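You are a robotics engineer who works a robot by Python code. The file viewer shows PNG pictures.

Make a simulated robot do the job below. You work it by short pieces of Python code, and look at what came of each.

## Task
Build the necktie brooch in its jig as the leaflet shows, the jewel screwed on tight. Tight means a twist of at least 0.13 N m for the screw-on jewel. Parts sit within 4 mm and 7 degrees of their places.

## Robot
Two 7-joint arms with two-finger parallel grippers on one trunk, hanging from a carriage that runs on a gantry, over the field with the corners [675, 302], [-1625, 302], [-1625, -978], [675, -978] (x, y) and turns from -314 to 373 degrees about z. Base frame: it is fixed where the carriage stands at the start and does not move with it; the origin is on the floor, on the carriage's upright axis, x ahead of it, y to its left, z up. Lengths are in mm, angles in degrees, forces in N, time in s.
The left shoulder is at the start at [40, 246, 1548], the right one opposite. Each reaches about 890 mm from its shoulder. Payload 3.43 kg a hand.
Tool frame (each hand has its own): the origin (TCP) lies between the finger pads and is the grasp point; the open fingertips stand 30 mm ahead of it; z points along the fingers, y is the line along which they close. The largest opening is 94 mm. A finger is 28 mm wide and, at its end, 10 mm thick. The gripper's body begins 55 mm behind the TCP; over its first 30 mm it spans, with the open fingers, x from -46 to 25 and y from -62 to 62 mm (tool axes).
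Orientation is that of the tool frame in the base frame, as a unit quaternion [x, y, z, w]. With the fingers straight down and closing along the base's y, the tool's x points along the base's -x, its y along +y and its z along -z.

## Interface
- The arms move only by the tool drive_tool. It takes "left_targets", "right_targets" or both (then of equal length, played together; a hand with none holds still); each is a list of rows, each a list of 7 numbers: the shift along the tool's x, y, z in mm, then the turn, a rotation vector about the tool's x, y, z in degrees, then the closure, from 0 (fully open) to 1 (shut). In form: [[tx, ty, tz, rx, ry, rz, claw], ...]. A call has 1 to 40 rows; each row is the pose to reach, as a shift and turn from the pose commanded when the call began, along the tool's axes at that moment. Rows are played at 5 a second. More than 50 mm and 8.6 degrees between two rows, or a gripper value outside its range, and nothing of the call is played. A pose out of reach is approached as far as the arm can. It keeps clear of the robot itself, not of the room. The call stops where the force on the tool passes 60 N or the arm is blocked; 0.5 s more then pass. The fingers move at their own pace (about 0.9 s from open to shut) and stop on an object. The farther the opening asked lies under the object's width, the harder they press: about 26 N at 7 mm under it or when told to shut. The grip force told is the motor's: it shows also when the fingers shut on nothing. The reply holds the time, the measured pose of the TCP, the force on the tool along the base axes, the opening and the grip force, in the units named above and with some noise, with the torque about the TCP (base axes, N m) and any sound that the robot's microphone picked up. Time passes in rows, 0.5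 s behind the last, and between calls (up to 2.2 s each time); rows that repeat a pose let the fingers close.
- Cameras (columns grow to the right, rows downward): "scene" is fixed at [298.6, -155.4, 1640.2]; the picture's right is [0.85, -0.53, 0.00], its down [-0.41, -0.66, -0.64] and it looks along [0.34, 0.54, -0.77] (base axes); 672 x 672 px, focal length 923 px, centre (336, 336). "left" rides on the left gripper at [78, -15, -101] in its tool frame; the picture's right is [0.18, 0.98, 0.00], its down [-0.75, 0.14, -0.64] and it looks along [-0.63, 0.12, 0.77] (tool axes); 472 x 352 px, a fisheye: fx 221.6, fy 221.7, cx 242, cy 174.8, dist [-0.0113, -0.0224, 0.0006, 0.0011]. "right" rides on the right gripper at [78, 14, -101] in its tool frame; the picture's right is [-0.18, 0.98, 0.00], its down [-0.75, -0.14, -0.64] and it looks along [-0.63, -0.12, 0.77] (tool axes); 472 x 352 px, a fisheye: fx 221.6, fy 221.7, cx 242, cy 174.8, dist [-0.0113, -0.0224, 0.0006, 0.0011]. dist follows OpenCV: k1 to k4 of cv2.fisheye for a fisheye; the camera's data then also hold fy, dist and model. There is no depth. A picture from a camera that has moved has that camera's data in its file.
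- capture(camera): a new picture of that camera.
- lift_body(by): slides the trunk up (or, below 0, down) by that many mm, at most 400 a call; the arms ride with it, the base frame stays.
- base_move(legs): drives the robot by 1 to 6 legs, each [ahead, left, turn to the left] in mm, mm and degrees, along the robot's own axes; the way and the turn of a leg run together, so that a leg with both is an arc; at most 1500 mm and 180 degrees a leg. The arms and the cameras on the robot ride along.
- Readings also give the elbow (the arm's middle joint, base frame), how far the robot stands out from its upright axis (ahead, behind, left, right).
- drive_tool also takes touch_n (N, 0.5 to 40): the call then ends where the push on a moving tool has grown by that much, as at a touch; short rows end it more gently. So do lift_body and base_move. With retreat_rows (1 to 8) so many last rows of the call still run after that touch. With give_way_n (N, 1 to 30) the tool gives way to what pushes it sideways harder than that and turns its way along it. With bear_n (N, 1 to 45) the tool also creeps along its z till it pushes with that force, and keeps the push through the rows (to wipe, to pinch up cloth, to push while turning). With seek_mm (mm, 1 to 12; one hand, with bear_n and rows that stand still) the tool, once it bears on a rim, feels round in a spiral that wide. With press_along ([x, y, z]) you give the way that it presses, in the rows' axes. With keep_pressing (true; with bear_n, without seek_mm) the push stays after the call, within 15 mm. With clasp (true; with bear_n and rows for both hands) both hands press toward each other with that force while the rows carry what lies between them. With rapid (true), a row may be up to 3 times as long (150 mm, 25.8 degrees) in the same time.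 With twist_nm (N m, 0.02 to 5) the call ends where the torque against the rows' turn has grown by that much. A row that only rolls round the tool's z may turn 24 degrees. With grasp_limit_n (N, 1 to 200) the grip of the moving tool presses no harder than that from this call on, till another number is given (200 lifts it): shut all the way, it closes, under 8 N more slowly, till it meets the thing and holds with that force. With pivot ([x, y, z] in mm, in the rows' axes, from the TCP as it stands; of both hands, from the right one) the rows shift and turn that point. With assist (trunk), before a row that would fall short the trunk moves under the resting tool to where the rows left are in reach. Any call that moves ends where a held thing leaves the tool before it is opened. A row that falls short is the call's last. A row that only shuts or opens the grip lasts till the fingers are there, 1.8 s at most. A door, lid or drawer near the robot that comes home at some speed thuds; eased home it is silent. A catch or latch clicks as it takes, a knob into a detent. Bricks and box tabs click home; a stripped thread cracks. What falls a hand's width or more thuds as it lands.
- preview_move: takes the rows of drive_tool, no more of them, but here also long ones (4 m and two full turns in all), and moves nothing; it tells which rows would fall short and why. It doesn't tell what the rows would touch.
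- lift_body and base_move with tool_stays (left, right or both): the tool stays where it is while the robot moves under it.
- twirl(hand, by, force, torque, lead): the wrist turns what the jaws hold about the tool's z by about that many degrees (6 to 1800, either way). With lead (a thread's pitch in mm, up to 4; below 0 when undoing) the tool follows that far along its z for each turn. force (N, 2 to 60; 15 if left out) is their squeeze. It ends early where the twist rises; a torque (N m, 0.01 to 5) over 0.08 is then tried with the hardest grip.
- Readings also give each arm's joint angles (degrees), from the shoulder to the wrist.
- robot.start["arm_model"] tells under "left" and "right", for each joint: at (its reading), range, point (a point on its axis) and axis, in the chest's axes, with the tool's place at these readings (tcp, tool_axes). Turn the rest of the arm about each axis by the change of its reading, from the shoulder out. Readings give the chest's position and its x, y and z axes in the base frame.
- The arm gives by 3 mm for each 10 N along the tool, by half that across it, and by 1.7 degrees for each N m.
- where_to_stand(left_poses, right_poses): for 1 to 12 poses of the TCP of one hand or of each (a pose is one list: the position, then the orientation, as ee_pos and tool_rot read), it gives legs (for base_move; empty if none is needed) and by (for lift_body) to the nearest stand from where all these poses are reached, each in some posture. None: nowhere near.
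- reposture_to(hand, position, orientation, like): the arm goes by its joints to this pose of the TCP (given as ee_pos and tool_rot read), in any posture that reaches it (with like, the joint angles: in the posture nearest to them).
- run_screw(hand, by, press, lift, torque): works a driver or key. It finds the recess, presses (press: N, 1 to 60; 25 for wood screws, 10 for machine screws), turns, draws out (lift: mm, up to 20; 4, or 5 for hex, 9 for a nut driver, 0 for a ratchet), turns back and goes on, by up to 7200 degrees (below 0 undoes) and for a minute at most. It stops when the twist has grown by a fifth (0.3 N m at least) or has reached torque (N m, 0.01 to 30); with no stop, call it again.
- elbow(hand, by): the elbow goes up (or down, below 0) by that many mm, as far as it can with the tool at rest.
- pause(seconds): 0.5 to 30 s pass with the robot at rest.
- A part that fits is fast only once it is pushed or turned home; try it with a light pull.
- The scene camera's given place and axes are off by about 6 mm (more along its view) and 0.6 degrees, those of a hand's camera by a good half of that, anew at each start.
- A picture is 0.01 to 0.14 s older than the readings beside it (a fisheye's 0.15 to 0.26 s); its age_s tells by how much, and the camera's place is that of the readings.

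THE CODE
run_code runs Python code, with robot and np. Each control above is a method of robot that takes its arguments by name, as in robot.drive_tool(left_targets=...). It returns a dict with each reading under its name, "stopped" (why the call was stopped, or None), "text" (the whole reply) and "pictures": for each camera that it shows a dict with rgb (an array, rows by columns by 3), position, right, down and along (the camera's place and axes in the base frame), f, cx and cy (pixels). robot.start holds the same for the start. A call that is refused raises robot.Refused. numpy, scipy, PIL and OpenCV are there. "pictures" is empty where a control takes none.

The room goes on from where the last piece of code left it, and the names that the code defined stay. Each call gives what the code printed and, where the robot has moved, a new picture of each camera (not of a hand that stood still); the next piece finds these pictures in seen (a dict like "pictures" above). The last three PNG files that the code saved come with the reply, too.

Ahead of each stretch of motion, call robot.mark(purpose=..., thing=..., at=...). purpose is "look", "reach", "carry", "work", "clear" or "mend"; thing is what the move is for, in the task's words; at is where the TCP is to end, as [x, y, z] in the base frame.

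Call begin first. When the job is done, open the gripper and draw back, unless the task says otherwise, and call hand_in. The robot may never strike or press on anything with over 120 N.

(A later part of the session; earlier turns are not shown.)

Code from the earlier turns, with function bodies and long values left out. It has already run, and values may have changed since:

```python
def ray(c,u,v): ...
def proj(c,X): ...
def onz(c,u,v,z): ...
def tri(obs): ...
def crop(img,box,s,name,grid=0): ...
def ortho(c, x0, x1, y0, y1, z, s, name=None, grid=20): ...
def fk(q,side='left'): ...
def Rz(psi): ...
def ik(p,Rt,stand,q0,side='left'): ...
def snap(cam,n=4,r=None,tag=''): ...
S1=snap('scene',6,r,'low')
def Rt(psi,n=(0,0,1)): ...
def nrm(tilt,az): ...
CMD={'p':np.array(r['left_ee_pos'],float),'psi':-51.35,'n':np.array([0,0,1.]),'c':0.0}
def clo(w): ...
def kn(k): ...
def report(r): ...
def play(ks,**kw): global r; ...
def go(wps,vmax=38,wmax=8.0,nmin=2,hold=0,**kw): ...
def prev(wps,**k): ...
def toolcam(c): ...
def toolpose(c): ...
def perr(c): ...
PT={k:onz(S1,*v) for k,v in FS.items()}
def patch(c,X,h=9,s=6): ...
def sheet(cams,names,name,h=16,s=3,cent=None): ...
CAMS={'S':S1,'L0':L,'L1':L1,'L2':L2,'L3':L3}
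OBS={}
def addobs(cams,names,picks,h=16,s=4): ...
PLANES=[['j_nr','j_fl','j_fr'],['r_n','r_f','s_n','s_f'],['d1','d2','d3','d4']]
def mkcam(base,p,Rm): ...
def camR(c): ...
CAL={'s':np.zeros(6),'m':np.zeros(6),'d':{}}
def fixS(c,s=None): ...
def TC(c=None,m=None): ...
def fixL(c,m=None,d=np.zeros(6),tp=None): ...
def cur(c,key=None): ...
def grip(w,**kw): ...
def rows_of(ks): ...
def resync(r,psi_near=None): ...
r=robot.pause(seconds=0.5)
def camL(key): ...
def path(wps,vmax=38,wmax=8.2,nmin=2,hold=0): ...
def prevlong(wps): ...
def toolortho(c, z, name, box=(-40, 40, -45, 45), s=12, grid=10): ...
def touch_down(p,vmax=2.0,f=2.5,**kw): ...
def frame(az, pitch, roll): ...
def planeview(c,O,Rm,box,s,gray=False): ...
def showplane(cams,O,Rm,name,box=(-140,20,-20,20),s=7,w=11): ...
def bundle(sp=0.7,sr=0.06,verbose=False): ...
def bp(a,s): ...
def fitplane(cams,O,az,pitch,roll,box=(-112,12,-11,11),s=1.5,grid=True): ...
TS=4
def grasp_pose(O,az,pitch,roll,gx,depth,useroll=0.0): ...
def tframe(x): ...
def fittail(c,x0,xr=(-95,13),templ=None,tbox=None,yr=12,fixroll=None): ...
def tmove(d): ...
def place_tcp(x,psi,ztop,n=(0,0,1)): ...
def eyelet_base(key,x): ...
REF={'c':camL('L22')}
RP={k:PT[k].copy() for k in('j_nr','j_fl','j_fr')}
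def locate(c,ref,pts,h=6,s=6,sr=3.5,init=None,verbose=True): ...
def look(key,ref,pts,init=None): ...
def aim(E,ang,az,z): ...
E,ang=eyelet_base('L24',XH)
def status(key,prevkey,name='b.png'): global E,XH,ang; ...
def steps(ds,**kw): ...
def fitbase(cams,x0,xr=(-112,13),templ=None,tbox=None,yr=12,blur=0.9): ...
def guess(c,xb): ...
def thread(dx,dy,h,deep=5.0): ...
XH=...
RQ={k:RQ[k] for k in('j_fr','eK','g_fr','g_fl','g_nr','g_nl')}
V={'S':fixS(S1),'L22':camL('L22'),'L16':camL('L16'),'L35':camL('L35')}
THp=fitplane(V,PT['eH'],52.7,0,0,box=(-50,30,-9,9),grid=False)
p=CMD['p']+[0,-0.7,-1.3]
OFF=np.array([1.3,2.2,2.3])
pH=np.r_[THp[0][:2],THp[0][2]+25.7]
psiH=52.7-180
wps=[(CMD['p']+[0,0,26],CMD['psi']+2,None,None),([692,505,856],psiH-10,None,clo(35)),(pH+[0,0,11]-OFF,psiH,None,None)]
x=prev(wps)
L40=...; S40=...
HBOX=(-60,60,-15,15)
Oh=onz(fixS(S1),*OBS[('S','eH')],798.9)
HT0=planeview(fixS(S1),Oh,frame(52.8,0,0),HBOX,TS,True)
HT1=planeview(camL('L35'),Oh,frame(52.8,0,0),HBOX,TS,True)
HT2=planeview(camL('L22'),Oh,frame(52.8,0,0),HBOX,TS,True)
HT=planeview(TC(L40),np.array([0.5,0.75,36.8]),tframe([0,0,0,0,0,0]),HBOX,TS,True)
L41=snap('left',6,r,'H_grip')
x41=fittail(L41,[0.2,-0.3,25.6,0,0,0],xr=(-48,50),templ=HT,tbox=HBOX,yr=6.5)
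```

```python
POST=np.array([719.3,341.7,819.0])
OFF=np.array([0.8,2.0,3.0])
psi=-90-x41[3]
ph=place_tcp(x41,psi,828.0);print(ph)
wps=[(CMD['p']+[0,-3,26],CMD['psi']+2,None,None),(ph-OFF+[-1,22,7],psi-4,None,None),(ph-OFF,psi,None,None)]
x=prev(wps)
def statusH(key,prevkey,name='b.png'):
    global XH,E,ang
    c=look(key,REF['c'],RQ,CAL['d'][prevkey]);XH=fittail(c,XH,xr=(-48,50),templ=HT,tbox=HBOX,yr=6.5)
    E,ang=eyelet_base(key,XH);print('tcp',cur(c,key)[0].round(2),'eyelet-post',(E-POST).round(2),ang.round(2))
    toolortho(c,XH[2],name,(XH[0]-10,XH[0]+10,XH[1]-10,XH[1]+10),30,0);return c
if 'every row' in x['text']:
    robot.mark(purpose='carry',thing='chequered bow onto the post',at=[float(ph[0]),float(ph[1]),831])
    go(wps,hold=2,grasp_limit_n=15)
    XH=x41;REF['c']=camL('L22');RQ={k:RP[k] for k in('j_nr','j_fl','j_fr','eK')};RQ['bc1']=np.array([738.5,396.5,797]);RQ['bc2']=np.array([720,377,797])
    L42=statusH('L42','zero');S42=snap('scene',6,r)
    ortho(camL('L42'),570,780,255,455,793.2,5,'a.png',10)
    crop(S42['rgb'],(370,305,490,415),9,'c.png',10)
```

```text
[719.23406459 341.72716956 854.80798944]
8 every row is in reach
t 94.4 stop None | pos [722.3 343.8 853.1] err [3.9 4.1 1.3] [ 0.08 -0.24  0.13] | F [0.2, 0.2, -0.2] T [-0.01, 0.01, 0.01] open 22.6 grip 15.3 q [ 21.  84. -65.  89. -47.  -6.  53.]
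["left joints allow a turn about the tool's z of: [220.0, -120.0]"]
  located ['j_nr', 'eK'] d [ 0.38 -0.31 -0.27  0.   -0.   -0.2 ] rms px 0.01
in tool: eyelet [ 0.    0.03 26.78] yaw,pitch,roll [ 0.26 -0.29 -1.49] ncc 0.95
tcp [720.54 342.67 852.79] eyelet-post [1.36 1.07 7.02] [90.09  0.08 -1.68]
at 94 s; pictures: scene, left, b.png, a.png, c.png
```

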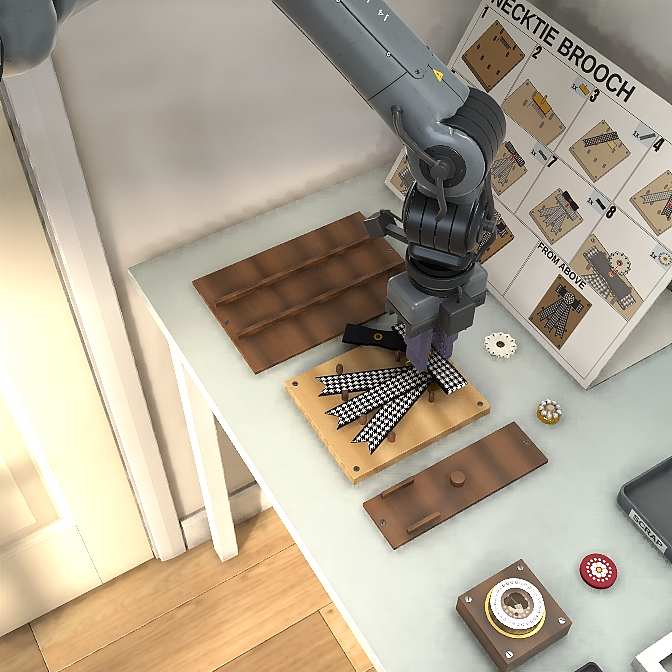

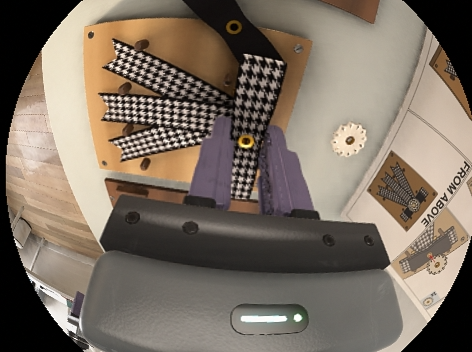

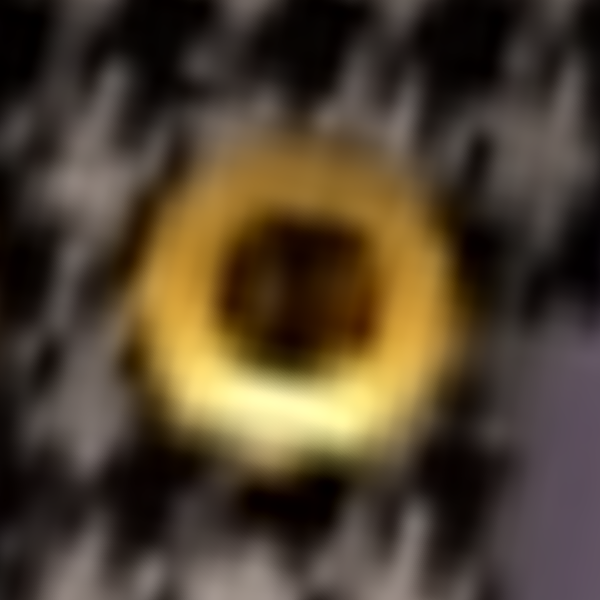

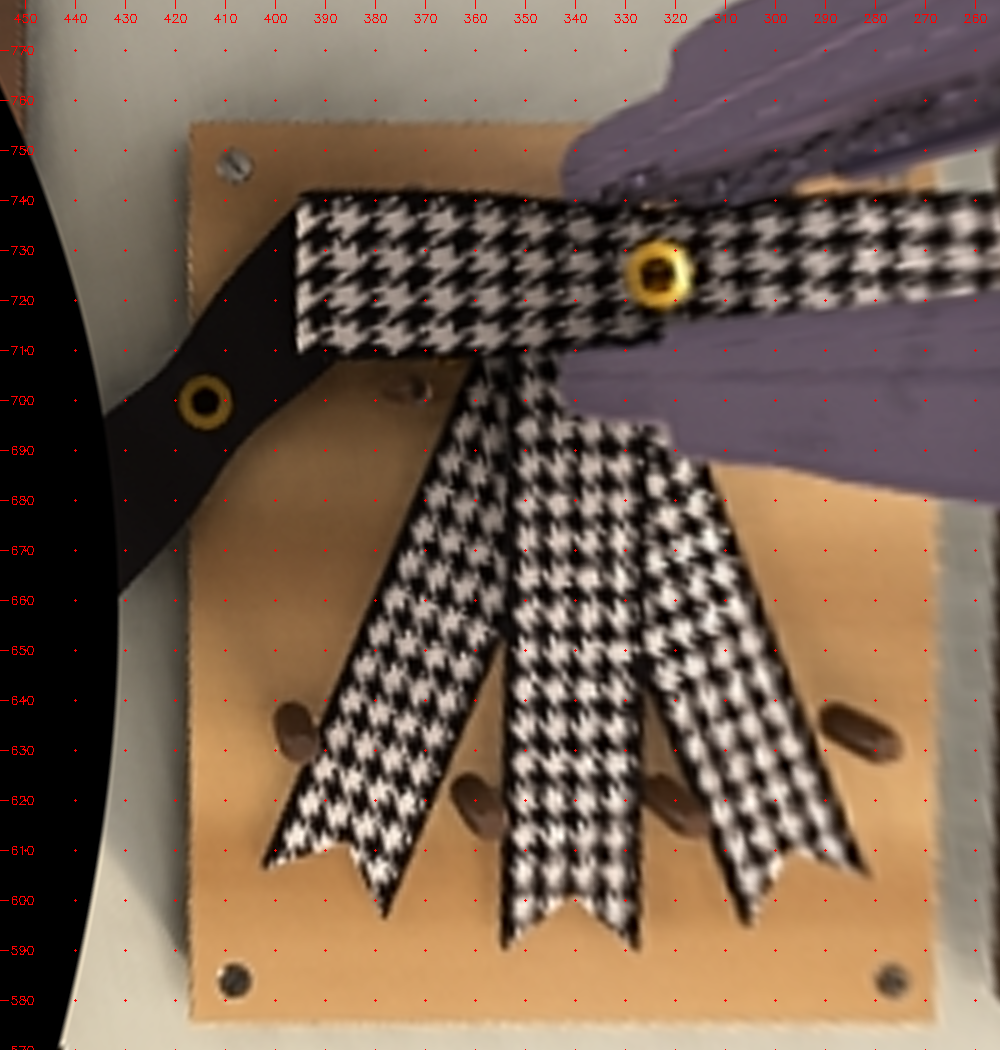

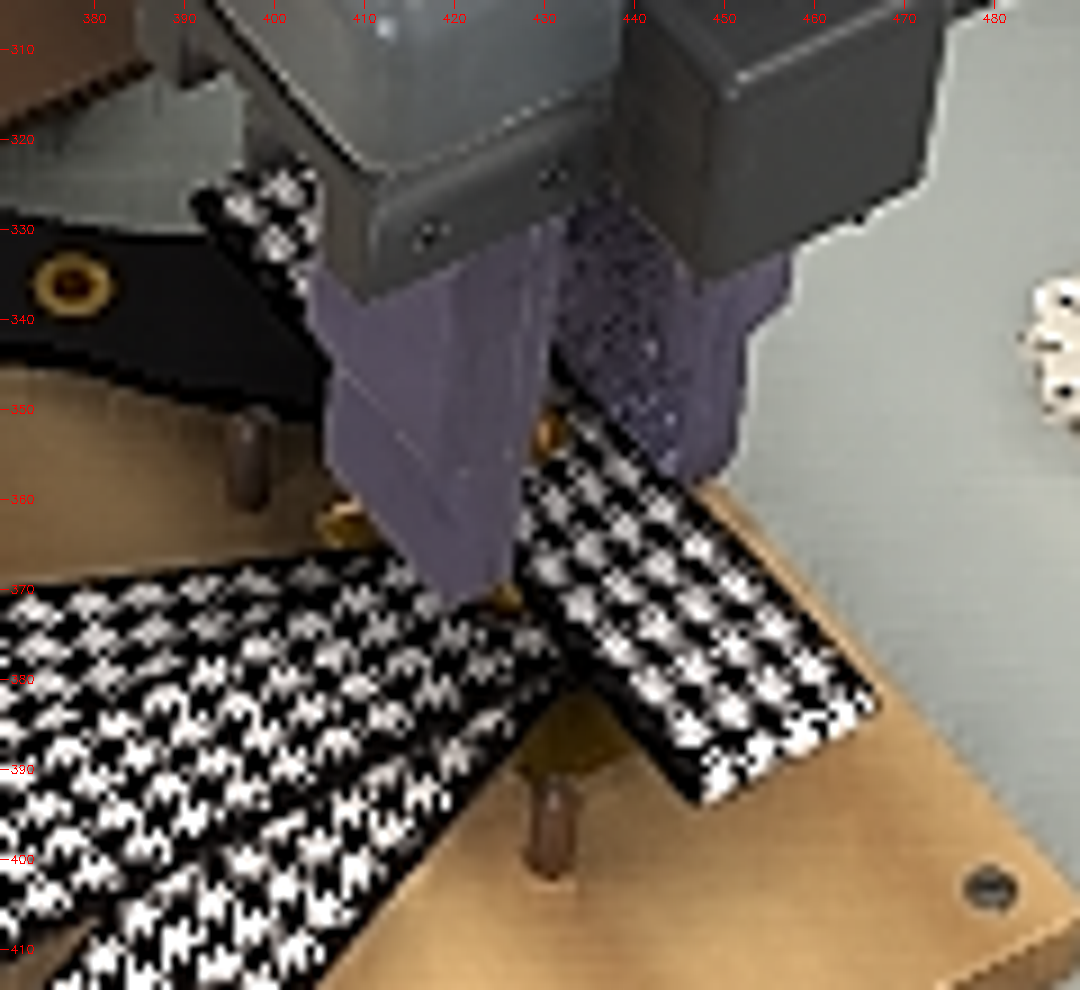

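```python
PT['j_nl']=np.array([583.3,408.3,793.2]);PLANES[0].append('j_nl')
VC={'S':fixS(S42),'L42':camL('L42'),'L37':camL('L37')}
NM=['j_nr','j_nl','j_fl','j_fr','eK','ros']
sheet(VC,NM,'a.png',8,12)
```

```text
at 94 s; pictures: a.png
```

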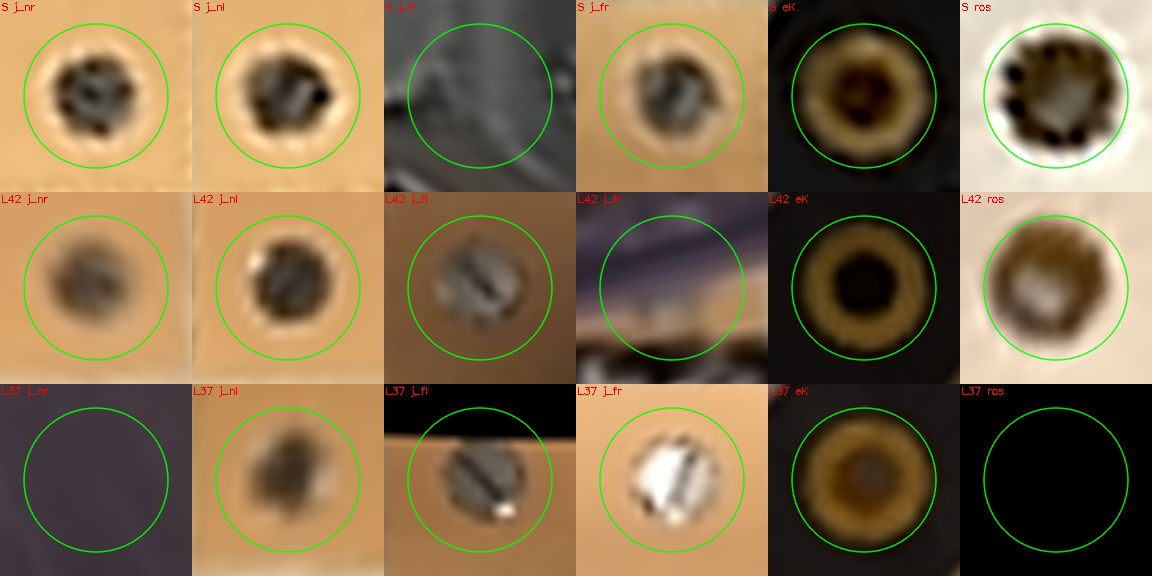

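```python
addobs(VC,NM,[(94,96),(286,96),(674,96),(863,96),(1060,92),(90,285),(289,282),(479,283),(865,286),(1050,281),(288,475),(484,479),(673,480),(867,481)],8,12)
bundle(sp=0.8,sr=0.15)
XH=fittail(L42,XH,xr=(-48,50),templ=HT,tbox=HBOX,yr=6.5)
E,ang=eyelet_base('L42',XH);print(E.round(2),ang.round(2))
xb=fitbase([fixS(S42),camL('L42')],np.r_[E,90,0,-1],xr=(-50,-8),templ=HT,tbox=HBOX,yr=5.5)
print('plate',np.mean([PT[k] for k in('q_fl','q_fr','q_nr','q_nl')],0).round(2))
for x0 in ([719.3,341.7,795,-23,0,0],[719.3,341.7,797,22,1,0],[719.3,341.7,799,0,1,0]):
    fitbase([fixS(S40),camL('L42')],x0,xr=(-112,-50 if x0[3] else -28),yr=9)
```

```text
cost 58.9 scene [-1.3  -3.81 -2.8   0.34  0.04  0.47] mount [-1.44 -1.74  0.02  0.05 -0.32  0.12]
in tool: eyelet [-0.06  0.02 26.73] yaw,pitch,roll [ 0.23 -0.31 -1.47] ncc 0.95
[720.7  342.97 826.22] [90.18  0.13 -1.62]
base: eyelet [720.74 343.9  826.86] [89.99 -1.19  0.34] ncc 0.91
plate [719.69 341.35 793.14]
base: eyelet [720.27 341.59 794.75] [-22.48  -0.21   0.75] ncc 0.94
base: eyelet [719.22 342.56 797.09] [22.1   0.93  1.32] ncc 0.95
base: eyelet [719.13 342.   799.6 ] [ 0.13  1.77 -2.13] ncc 0.97
at 94 s; pictures: none, as the robot has not moved
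```

```python
POST=np.array([719.5,341.9,819.0])
REF['c']=camL('L42');RQ={k:PT[k].copy() for k in('j_nr','j_nl','j_fl','eK','ros')}
RQ.update(t1=np.array([660,366,795.]),t2=np.array([630,342,797.]),t3=np.array([680,342,798.3]),t4=np.array([640,310,795.7]))
steps([[-1.3,-1.2,z] for z in (0.1,0.4,1.0,1.7,2.4,3.1,3.9,4.9,6.1,7.5,9)],touch_n=5)
L43=statusH('L43','L42','a.png')
```

```text
t 96.9 stop None | pos [719.1 340.6 845.7] err [1.9 2.2 2.9] [ 0.16 -0.16  0.13] | F [-0.1, -0.1, 0.0] T [0.01, 0.0, 0.01] open 22.6 grip 15.3 q [ 21.  83. -65.  89. -46.  -6.  53.]
["left joints allow a turn about the tool's z of: [220.0, -120.0]"]
  located ['j_nr', 'j_nl', 'j_fl', 'eK', 'ros', 't1', 't2', 't3', 't4'] d [ 1.49  1.2   1.07 -0.    0.03 -0.03] rms px 0.07
in tool: eyelet [-0.03  0.02 26.69] yaw,pitch,roll [ 0.22 -0.27 -1.51] ncc 0.95
tcp [718.94 340.33 846.33] eyelet-post [-0.47 -1.54  0.64] [90.13  0.13 -1.67]
at 97 s; pictures: scene, left, a.png
```

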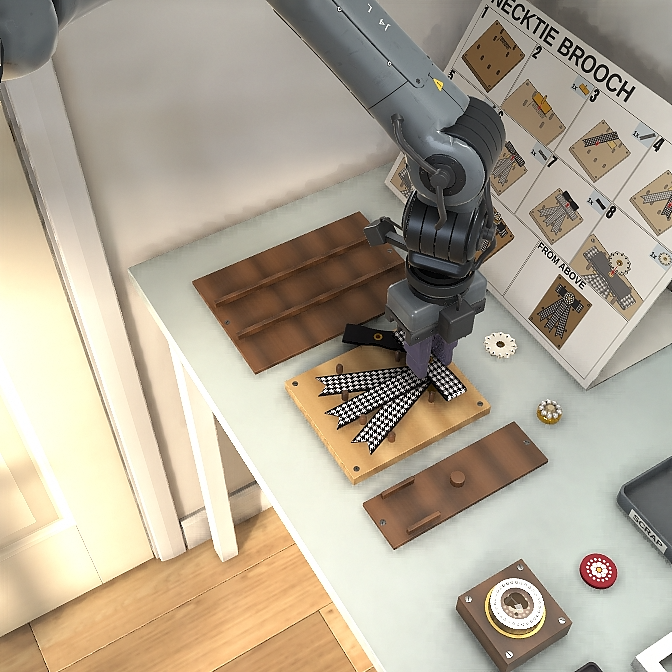

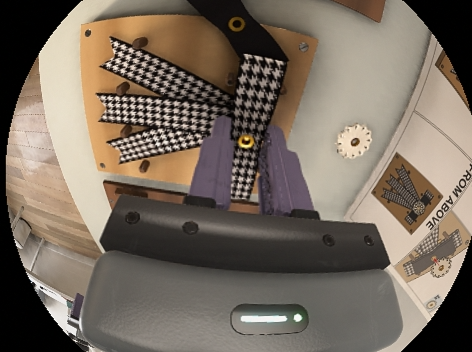

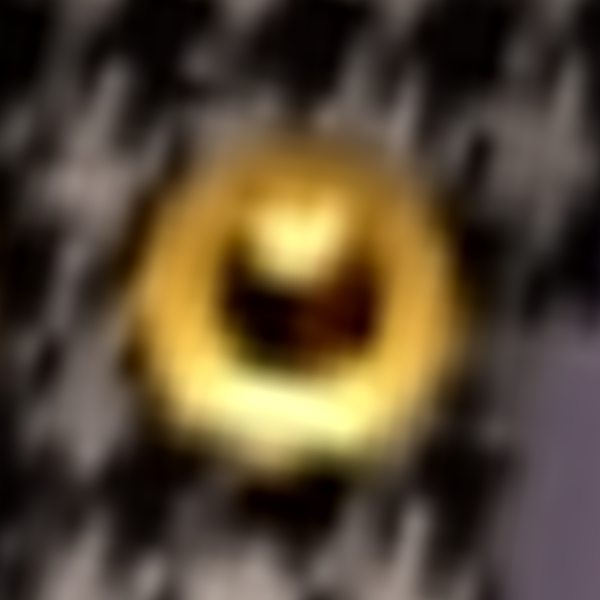

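```python
zs=(0.4,1.4,3,5,7,9,10.8,12.2,13.2,14.0,14.6)
z0=CMD['p'][2]
steps([[0.9,0.3,z] for z in zs],touch_n=3.5)
L44=statusH('L44','L43','a.png')
if r['stopped']: CMD['p'][2]=cur(L44,'L44')[0][2]-2.2
S44=snap('scene',6,r);crop(S44['rgb'],(370,315,490,425),9,'c.png',10)
```

```text
t 99.3 stop None | pos [719.  341.8 832.8] err [1.5 2.5 4.6] [ 0.16 -0.16  0.13] | F [-0.2, -0.1, 0.9] T [0.0, -0.01, 0.01] open 22.6 grip 14.8 q [ 20.  81. -65.  86. -45.  -6.  52.]
["left joints allow a turn about the tool's z of: [220.0, -120.0]"]
  located ['j_nr', 'j_nl', 'j_fl', 'eK', 'ros', 't1', 't2', 't3', 't4'] d [ 0.08 -0.3   1.95 -0.04 -0.02  0.07] rms px 0.09
in tool: eyelet [-0.03  0.03 26.69] yaw,pitch,roll [ 0.22 -0.26 -1.32] ncc 0.95
tcp [718.96 340.36 832.18] eyelet-post [ -0.44  -1.49 -13.51] [90.09  0.07 -1.49]
at 99 s; pictures: scene, left, a.png, c.png
```

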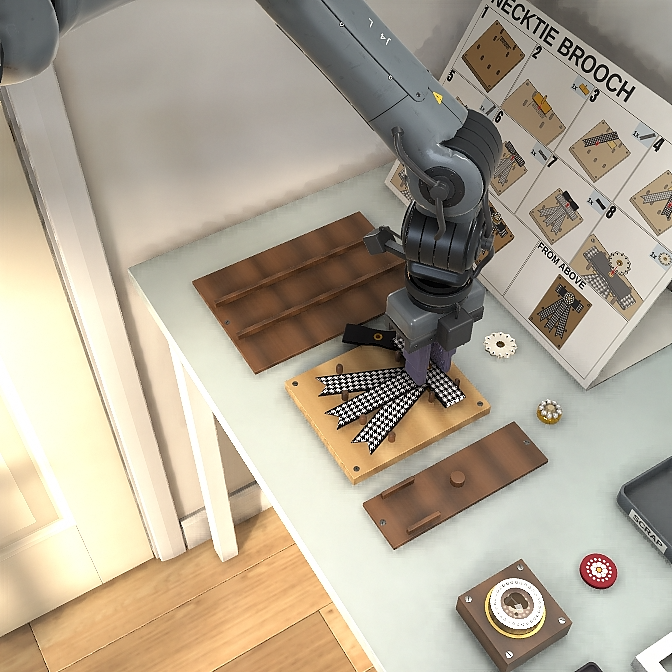

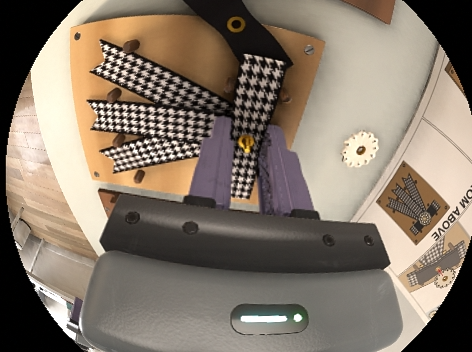

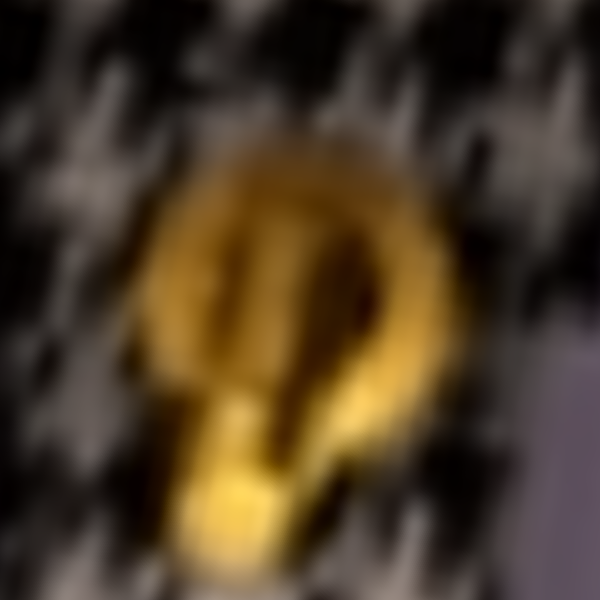

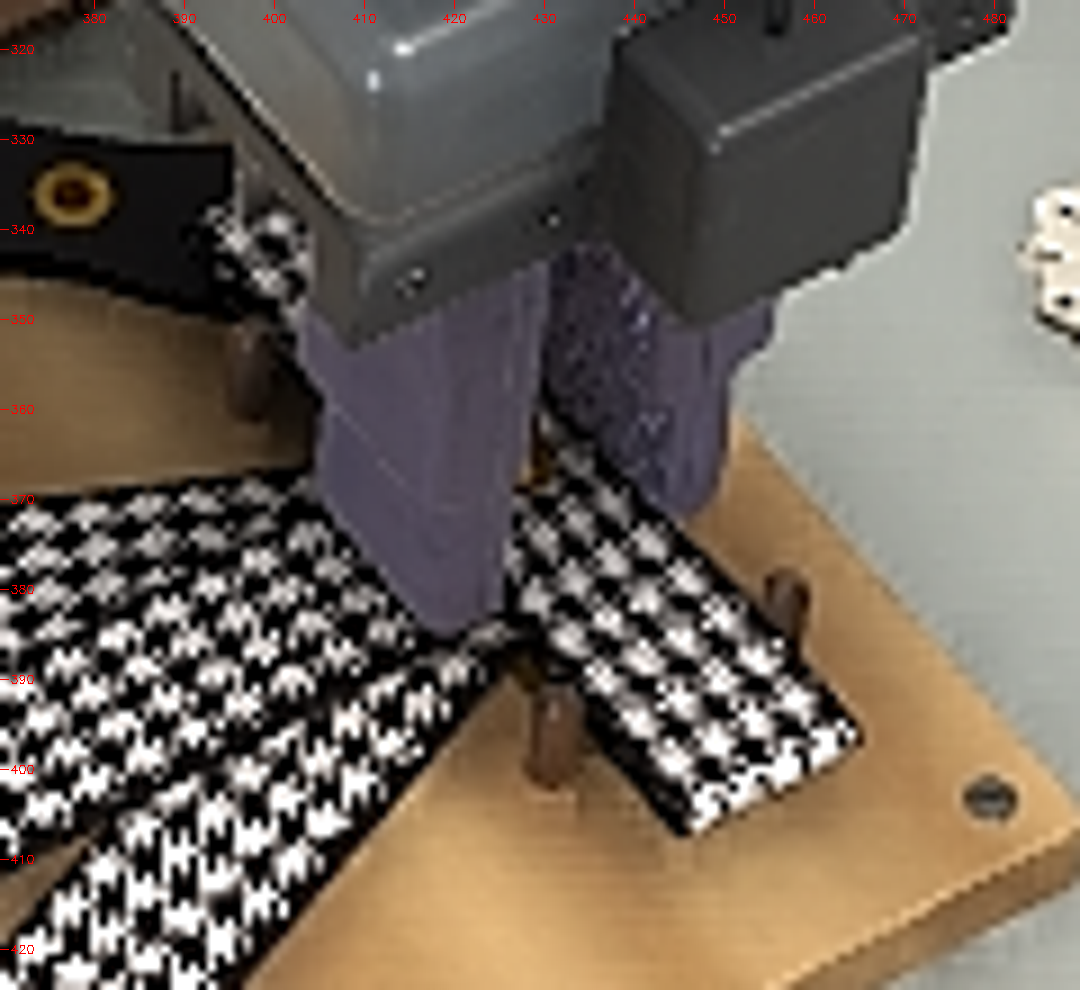

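```python
robot.mark(purpose='clear',thing='chequered bow',at=[719,341,852])
grip(31)
OFF=np.array([1.2,1.3,3.0])
pK=np.r_[PT['eK'][:2],824.0];psiK=136.7-180
wps=[(CMD['p']+[0,2,20],CMD['psi'],None,None),([704,398,848],psiK-12,None,None),(pK+[0,0,14]-OFF,psiK,None,None)]
x=prev(wps)
if 'every row' in x['text']:
    robot.mark(purpose='reach',thing='black bow',at=[float(v) for v in pK])
    go(wps,hold=2)
    L45=snap('left',6,r,'K_hover');perr(L45);S45=snap('scene',6,r);CAMS['L45']=L45
    toolortho(L45,39.9,'b.png',(-70,60,-70,60),7)
    ortho(fixS(S45),570,770,250,450,804,5,'a.png',10)
    VC={'L45':fixL(L45)};NM=['j_nr','j_nl','j_fl','r_f','eK','ros'];sheet(VC,NM,'c.png',8,12)
```

```text
t 100.1 stop None | pos [718.9 341.8 832.6] err [1.4 2.5 4.4] [ 0.16 -0.16  0.13] | F [-0.2, -0.1, 0.6] T [0.02, 0.0, -0.04] open 30.7 grip 0.1 q [ 20.  81. -65.  86. -45.  -6.  52.]
["left joints allow a turn about the tool's z of: [220.0, -120.0]"]
9 every row is in reach
t 102.4 stop None | pos [699.7 414.4 839.2] err [1.3 1.5 4.2] [0.15 0.06 0.23] | F [-0.7, 0.2, -0.4] T [-0.01, -0.03, 0.02] open 30.7 grip 0.1 q [ 12.  90. -68.  91. -33.  -1.  99.]
["left joints allow a turn about the tool's z of: [270.0, -70.0]"]
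  cam-derived [699.21 412.54 838.52] err [ 0.77 -0.34  3.52] [ 0.19 -0.14  0.38]
at 102 s; pictures: scene, left, b.png, a.png, c.png
```

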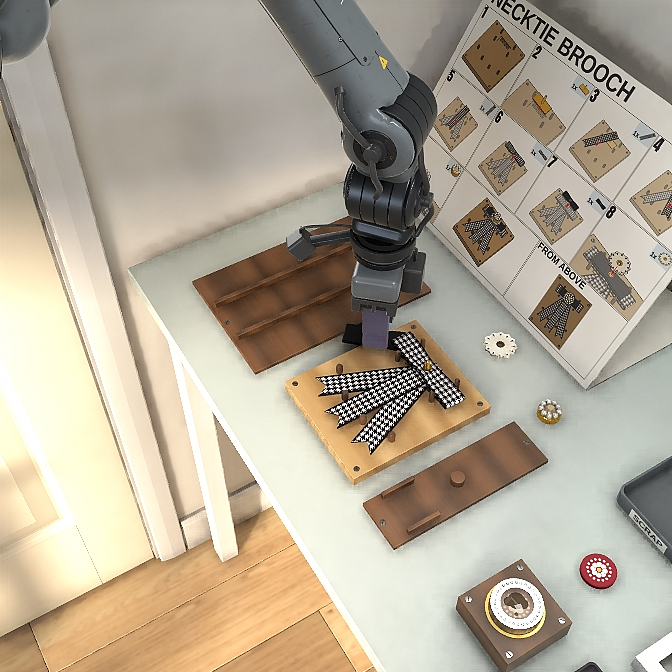

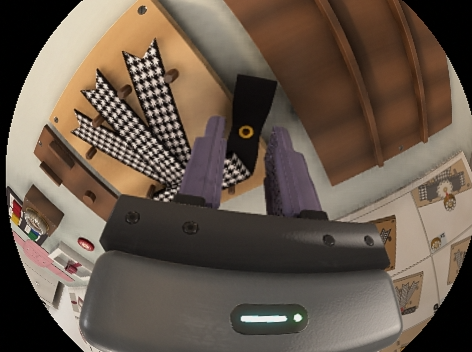

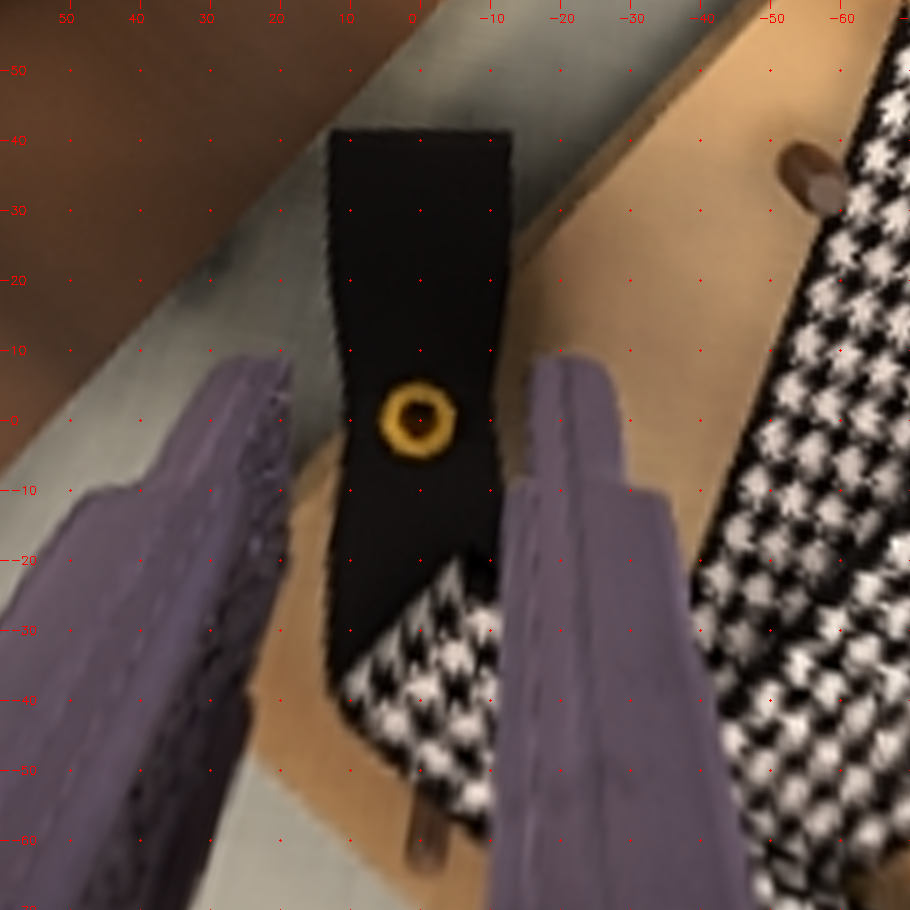

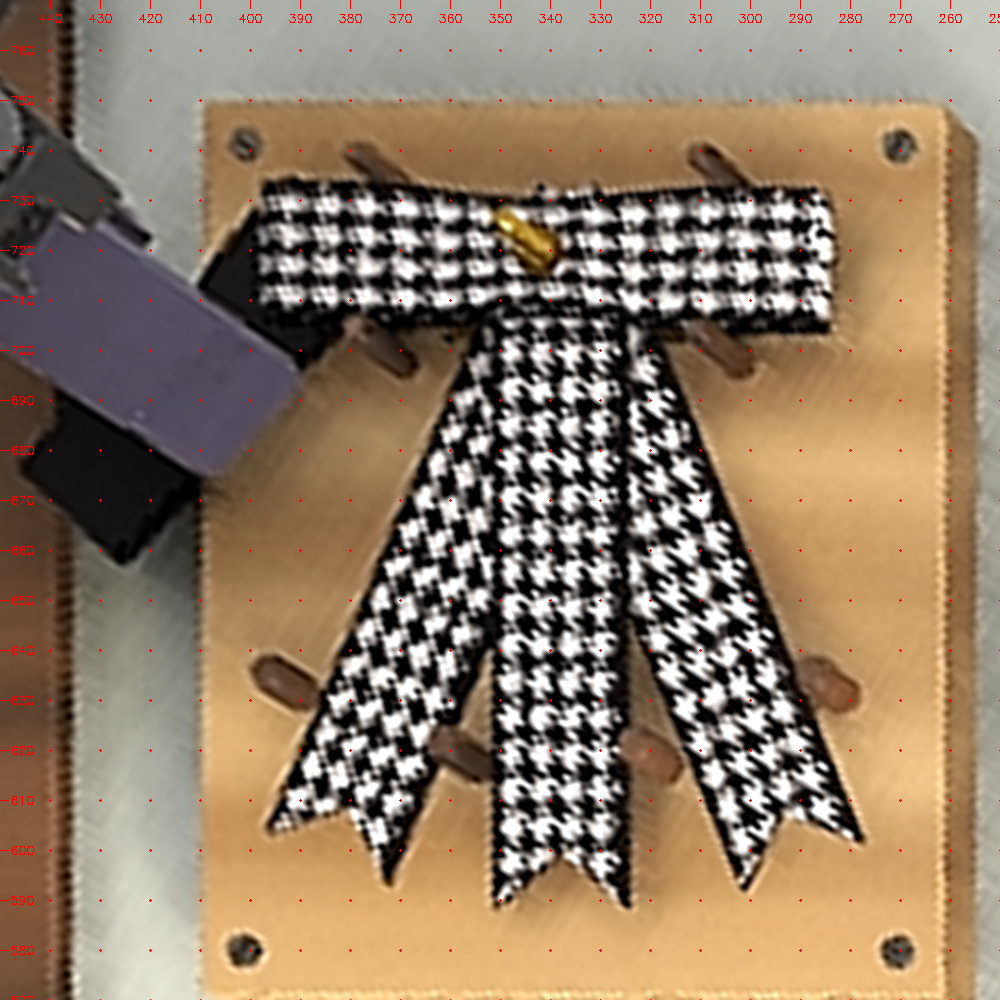

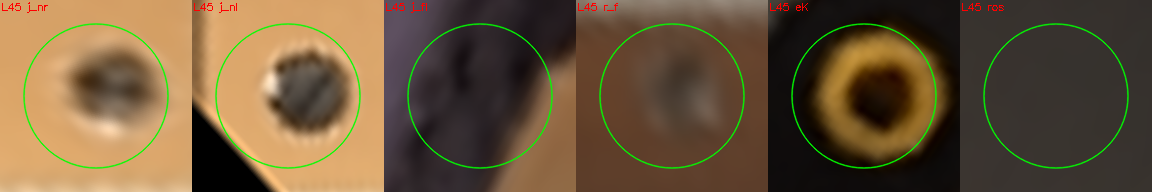

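```python
RQ={k:PT[k].copy() for k in('j_nr','j_nl','j_fl','ros')}
RQ.update(t1=np.array([660,366,795.]),t2=np.array([630,342,797.]),t4=np.array([640,310,795.7]),t5=np.array([620,383,795.]))
CAL['d']['L45']=locate(L45,REF['c'],{**RQ,'eK':PT['eK']},init=np.array([0,1.4,0,0,0,0.]))
p_,Rm_=cur(L45,'L45');print(p_.round(2),'eyelet in tool',Rm_.inv().apply(PT['eK']-p_).round(2))
go([(tmove([0.6,0.3,14.6]),None,None,None)],vmax=4,touch_n=3)
if r['stopped']: CMD['p'][2]+=0.7
grip(0,grasp_limit_n=14)
L46=look('L46',REF['c'],RQ,CAL['d']['L45'])
p_,Rm_=cur(L46,'L46');zK=p_[2]-PT['eK'][2];print(p_.round(2),zK)
toolortho(L46,zK,'b.png',(-50,50,-40,40),10)
```

```text
located ['j_nr', 'j_nl', 't1', 't2', 't4', 't5', 'eK'] d [-0.13  1.43  0.07  0.06  0.03 -0.1 ] rms px 0.3
[699.08 413.98 838.59] eyelet in tool [-0.33  0.35 40.32]
t 103.9 stop None | pos [700.1 416.  823.8] err [1.9 2.5 3.4] [0.3  0.13 0.23] | F [0.4, 0.7, 1.0] T [-0.02, 0.04, -0.01] open 30.7 grip 0.1 q [ 11.  88. -69.  88. -33.  -1.  98.]
["left joints allow a turn about the tool's z of: [270.0, -70.0]"]
t 104.9 stop None | pos [700.1 415.8 823.8] err [1.9 2.3 3.4] [0.15 0.06 0.23] | F [-0.2, -0.1, 0.1] T [-0.02, 0.01, -0.02] open 23.7 grip 12.8 q [ 11.  88. -69.  88. -33.  -1.  98.]
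["left joints allow a turn about the tool's z of: [270.0, -70.0]"]
  located ['j_nr', 'j_nl', 't1', 't2', 't4', 't5'] d [ 0.59  0.23  0.58  0.03  0.03 -0.09] rms px 0.37
[699.57 415.75 823.75] 25.479905188960856
at 105 s; pictures: scene, left, b.png
```

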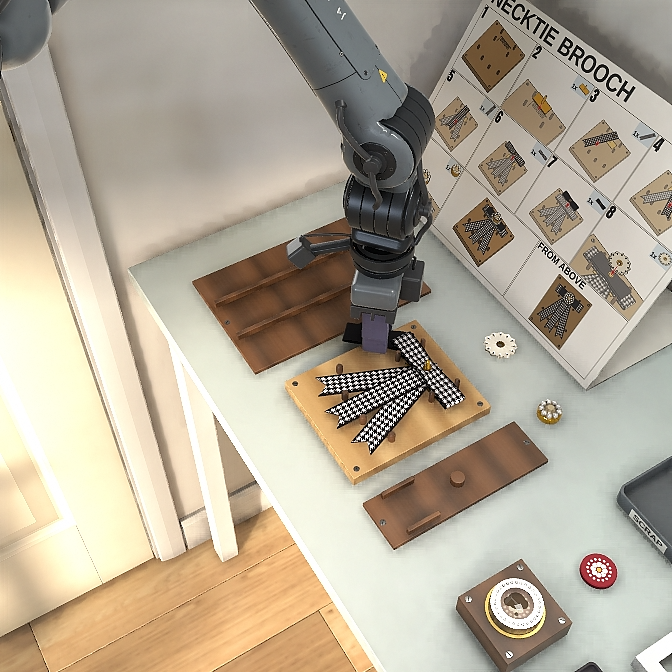

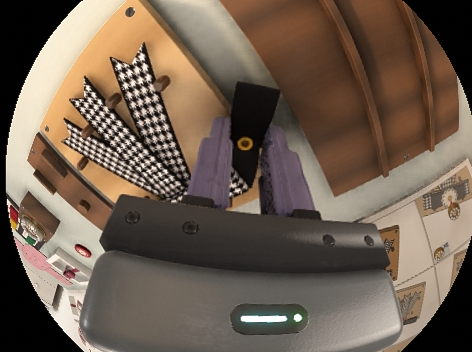

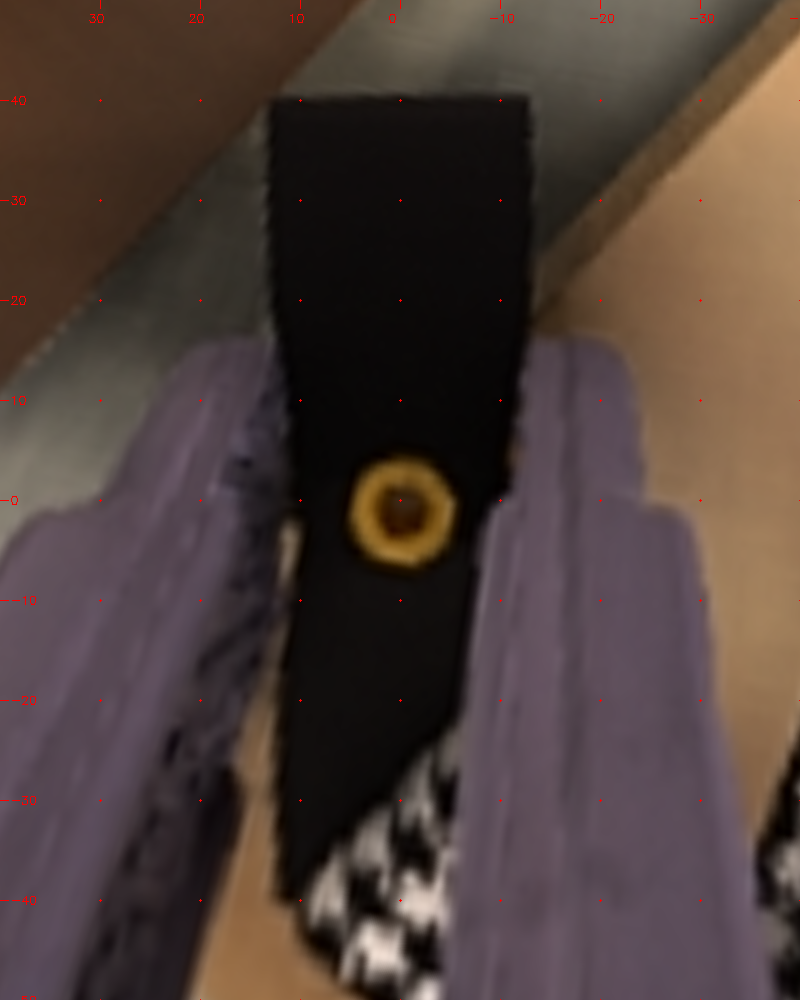

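```python
XK=np.array([-1.1,-0.35,25.5,0,0,0])
ph=place_tcp(XK,-90,827.5);print(ph)
robot.mark(purpose='carry',thing='black bow onto the post',at=[float(ph[0]),float(ph[1]),835])
OFF=np.array([1.8,2.0,3.0])
k0=dict(CMD);k0['p']=CMD['p'].copy()
slide=[np.r_[tmove([d,0,-0.4]),CMD['psi'],0,0,1.0] for d in (2,7,14,22,30)]
CMD['p']=slide[-1][:3].copy()
rest=path([(tmove([5,0,-14]),psiK-3,None,None),([690,405,856],-70,None,None),(ph-OFF+[-5,14,5],-87,None,None),(ph-OFF,-90,None,None)],hold=2)
CMD.update(k0)
print(robot.preview_move(left_targets=rows_of(slide+rest))['text'],np.round([k[:4] for k in rest],0).tolist())
play(slide+rest,grasp_limit_n=15)
def statusK(key,prevkey,name='b.png'):
    global E,ang
    c=look(key,REF['c'],RQ,CAL['d'][prevkey])
    E,ang=eyelet_base(key,XK);print('tcp',cur(c,key)[0].round(2),'eyelet-post',(E-POST).round(2),ang.round(2))
    toolortho(c,XK[2],name,(XK[0]-10,XK[0]+10,XK[1]-10,XK[1]+10),30,0);return c
RQ={k:PT[k].copy() for k in('j_nr','j_nl','j_fl','ros')};RQ.update(c1=np.array([755.5,417,793.2]),c2=np.array([575.5,417,793.2]),p1=np.array([636,397,799.]))
L47=statusK('L47','zero');S47=snap('scene',6,r)
toolortho(L47,XK[2],'a.png',(-50,50,-40,40),10)
crop(S47['rgb'],(370,305,490,415),9,'c.png',10)
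```

```text
[719.85 343.   853.  ]
every row is in reach [[673.0, 437.0, 832.0, -45.0], [675.0, 433.0, 844.0, -52.0], [681.0, 423.0, 851.0, -60.0], [687.0, 410.0, 856.0, -67.0], [696.0, 393.0, 856.0, -75.0], [706.0, 370.0, 856.0, -83.0], [715.0, 349.0, 854.0, -89.0], [718.0, 341.0, 850.0, -90.0], [718.0, 341.0, 850.0, -90.0], [718.0, 341.0, 850.0, -90.0]]
t 108.1 stop None | pos [722.  343.8 854.6] err [3.9 2.8 4.6] [0.   0.   0.32] | F [0.2, -0.4, 0.9] T [0.02, -0.02, 0.0] open 23.4 grip 15.4 q [ 16.  84. -59.  90. -47.  -6.  53.]
["left joints allow a turn about the tool's z of: [220.0, -120.0]"]
Traceback (most recent call last):
  File "code73", line 19, in <module>
    L47=statusK('L47','zero');S47=snap('scene',6,r)
  File "code73", line 15, in statusK
    c=look(key,REF['c'],RQ,CAL['d'][prevkey])
                           ~~~~~~~~^^^^^^^^^
KeyError: 'zero'
at 108 s; pictures: scene, left
```

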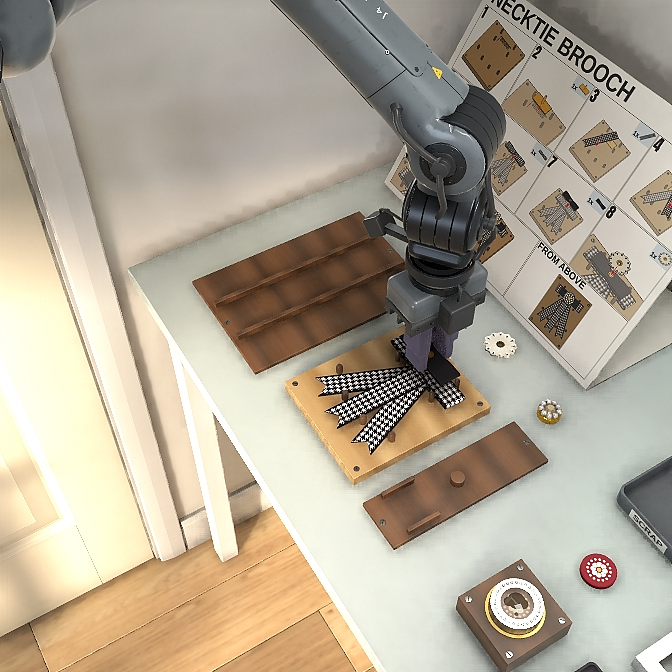

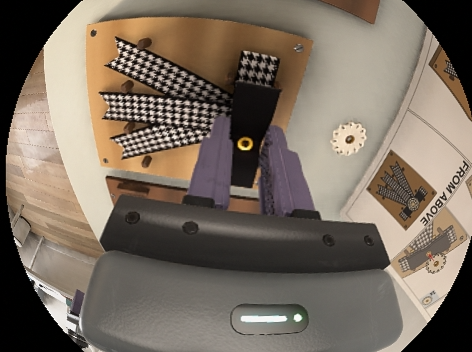

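```python
CAL['d']['zero']=np.zeros(6)
L47=statusK('L47','zero');S47=snap('scene',6,r)
toolortho(L47,XK[2],'a.png',(-50,70,-40,40),9)
xHb=fitbase([fixS(S45),camL('L47')],[719.5,341.5,804.5,90,0,0],xr=(38,52),templ=HT,tbox=HBOX,yr=10)
xHs=fitbase([fixS(S45)],xHb,xr=(-50,52),templ=HT,tbox=HBOX,yr=10)
ortho(fixS(S47),690,750,290,400,E[2],10,'c.png',10)
```

```text
located ['j_nr', 'j_nl', 'j_fl', 'ros', 'c1', 'c2', 'p1'] d [-0.02 -0.61  1.03 -0.01  0.05  0.03] rms px 0.11
tcp [720.08 342.58 855.35] eyelet-post [ 0.25 -0.39 10.85] [90.23 -0.07 -0.03]
base: eyelet [719.55 341.41 804.8 ] [90.    1.02  0.17] ncc 0.98
base: eyelet [723.38 346.13 796.64] [90.07  1.57 -0.8 ] ncc 0.91
at 108 s; pictures: b.png, a.png, c.png
```

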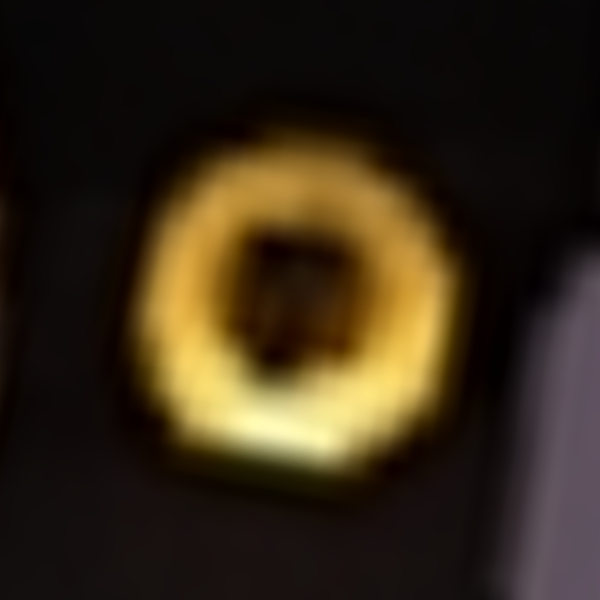

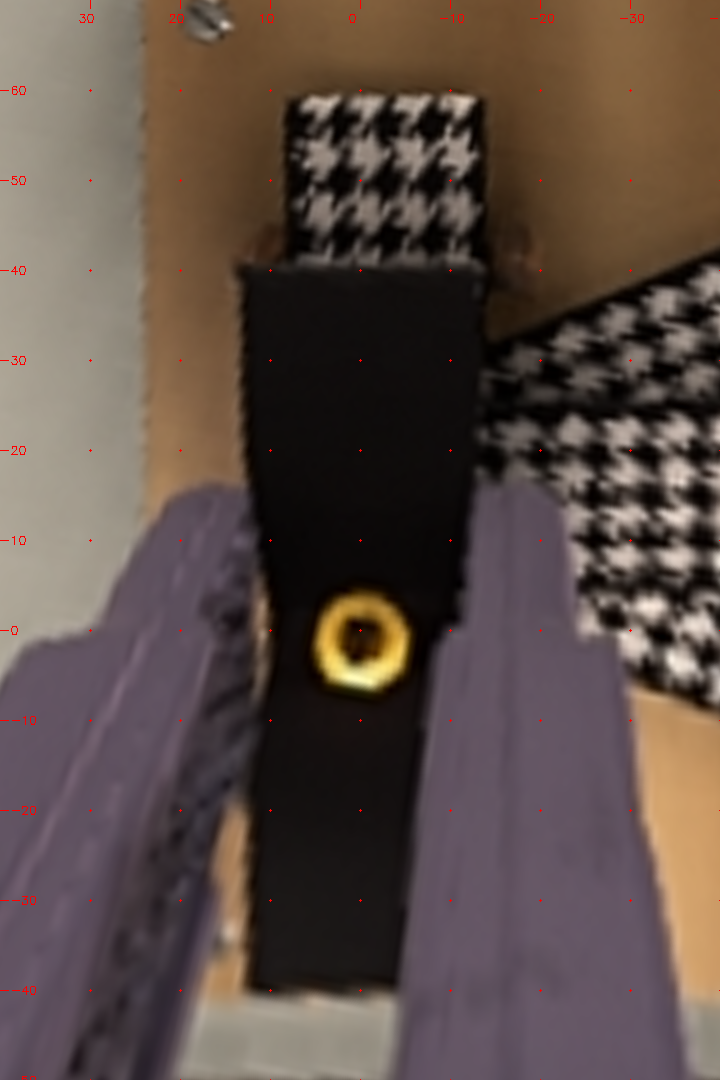

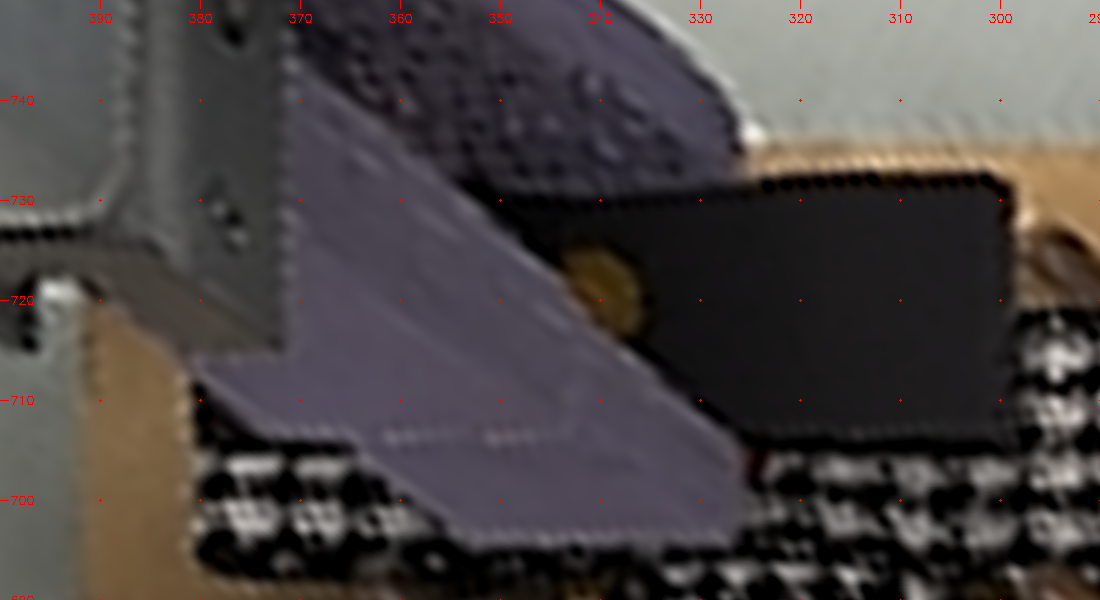

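```python
POST=np.array([719.5,341.6,819.0])
steps([[0.7,-0.3,z] for z in (1.2,2.8,4.2,5,5.7,6.4,7.1,7.9,8.9,10.1,11.5,12.5)],touch_n=5)
L48=statusK('L48','L47','a.png')
if not r['stopped']:
    dxy=np.clip(POST[:2]-E[:2],-1,1)*0.6;dz=19.9-12.5
    go([(CMD['p']+[dxy[0],dxy[1],-dz],None,None,None)],vmax=1.8,touch_n=3.5,hold=1)
    L49=statusK('L49','L48')
    if r['stopped']: CMD['p'][2]=cur(L49,'L49')[0][2]-3
    S49=snap('scene',6,r);crop(S49['rgb'],(370,315,490,425),9,'c.png',10)
```

```text
t 110.1 stop stopped in row 7 (left hand): the force on the tool changed by as much as was asked; the commanded pose now lies on the row's line, as far along as the tool got | pos [718.2 344.7 848.6] err [ 0.4  3.  11.1] [0.   0.   0.32] | F [-0.3, -0.4, -0.6] T [0.0, 0.04, 0.0] open 23.4 grip 15.2 q [ 23.  84. -67.  89. -46.  -5.  53.]
["left joints allow a turn about the tool's z of: [220.0, -120.0]", "stopped in row 7 (left hand): the force on the tool changed by as much as was asked; the commanded pose now lies on the row's line, as far along as the tool got"]
STOPPED: CMD must be resynced
  located ['j_nr', 'j_nl', 'ros', 'c1', 'c2', 'p1'] d [ 1.15  0.29 -0.43  0.    0.02 -0.01] rms px 0.11
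tcp [719.41 344.09 847.91] eyelet-post [-0.4   1.41  3.41] [90.28 -0.07 -0.07]
at 110 s; pictures: scene, left, a.png
```

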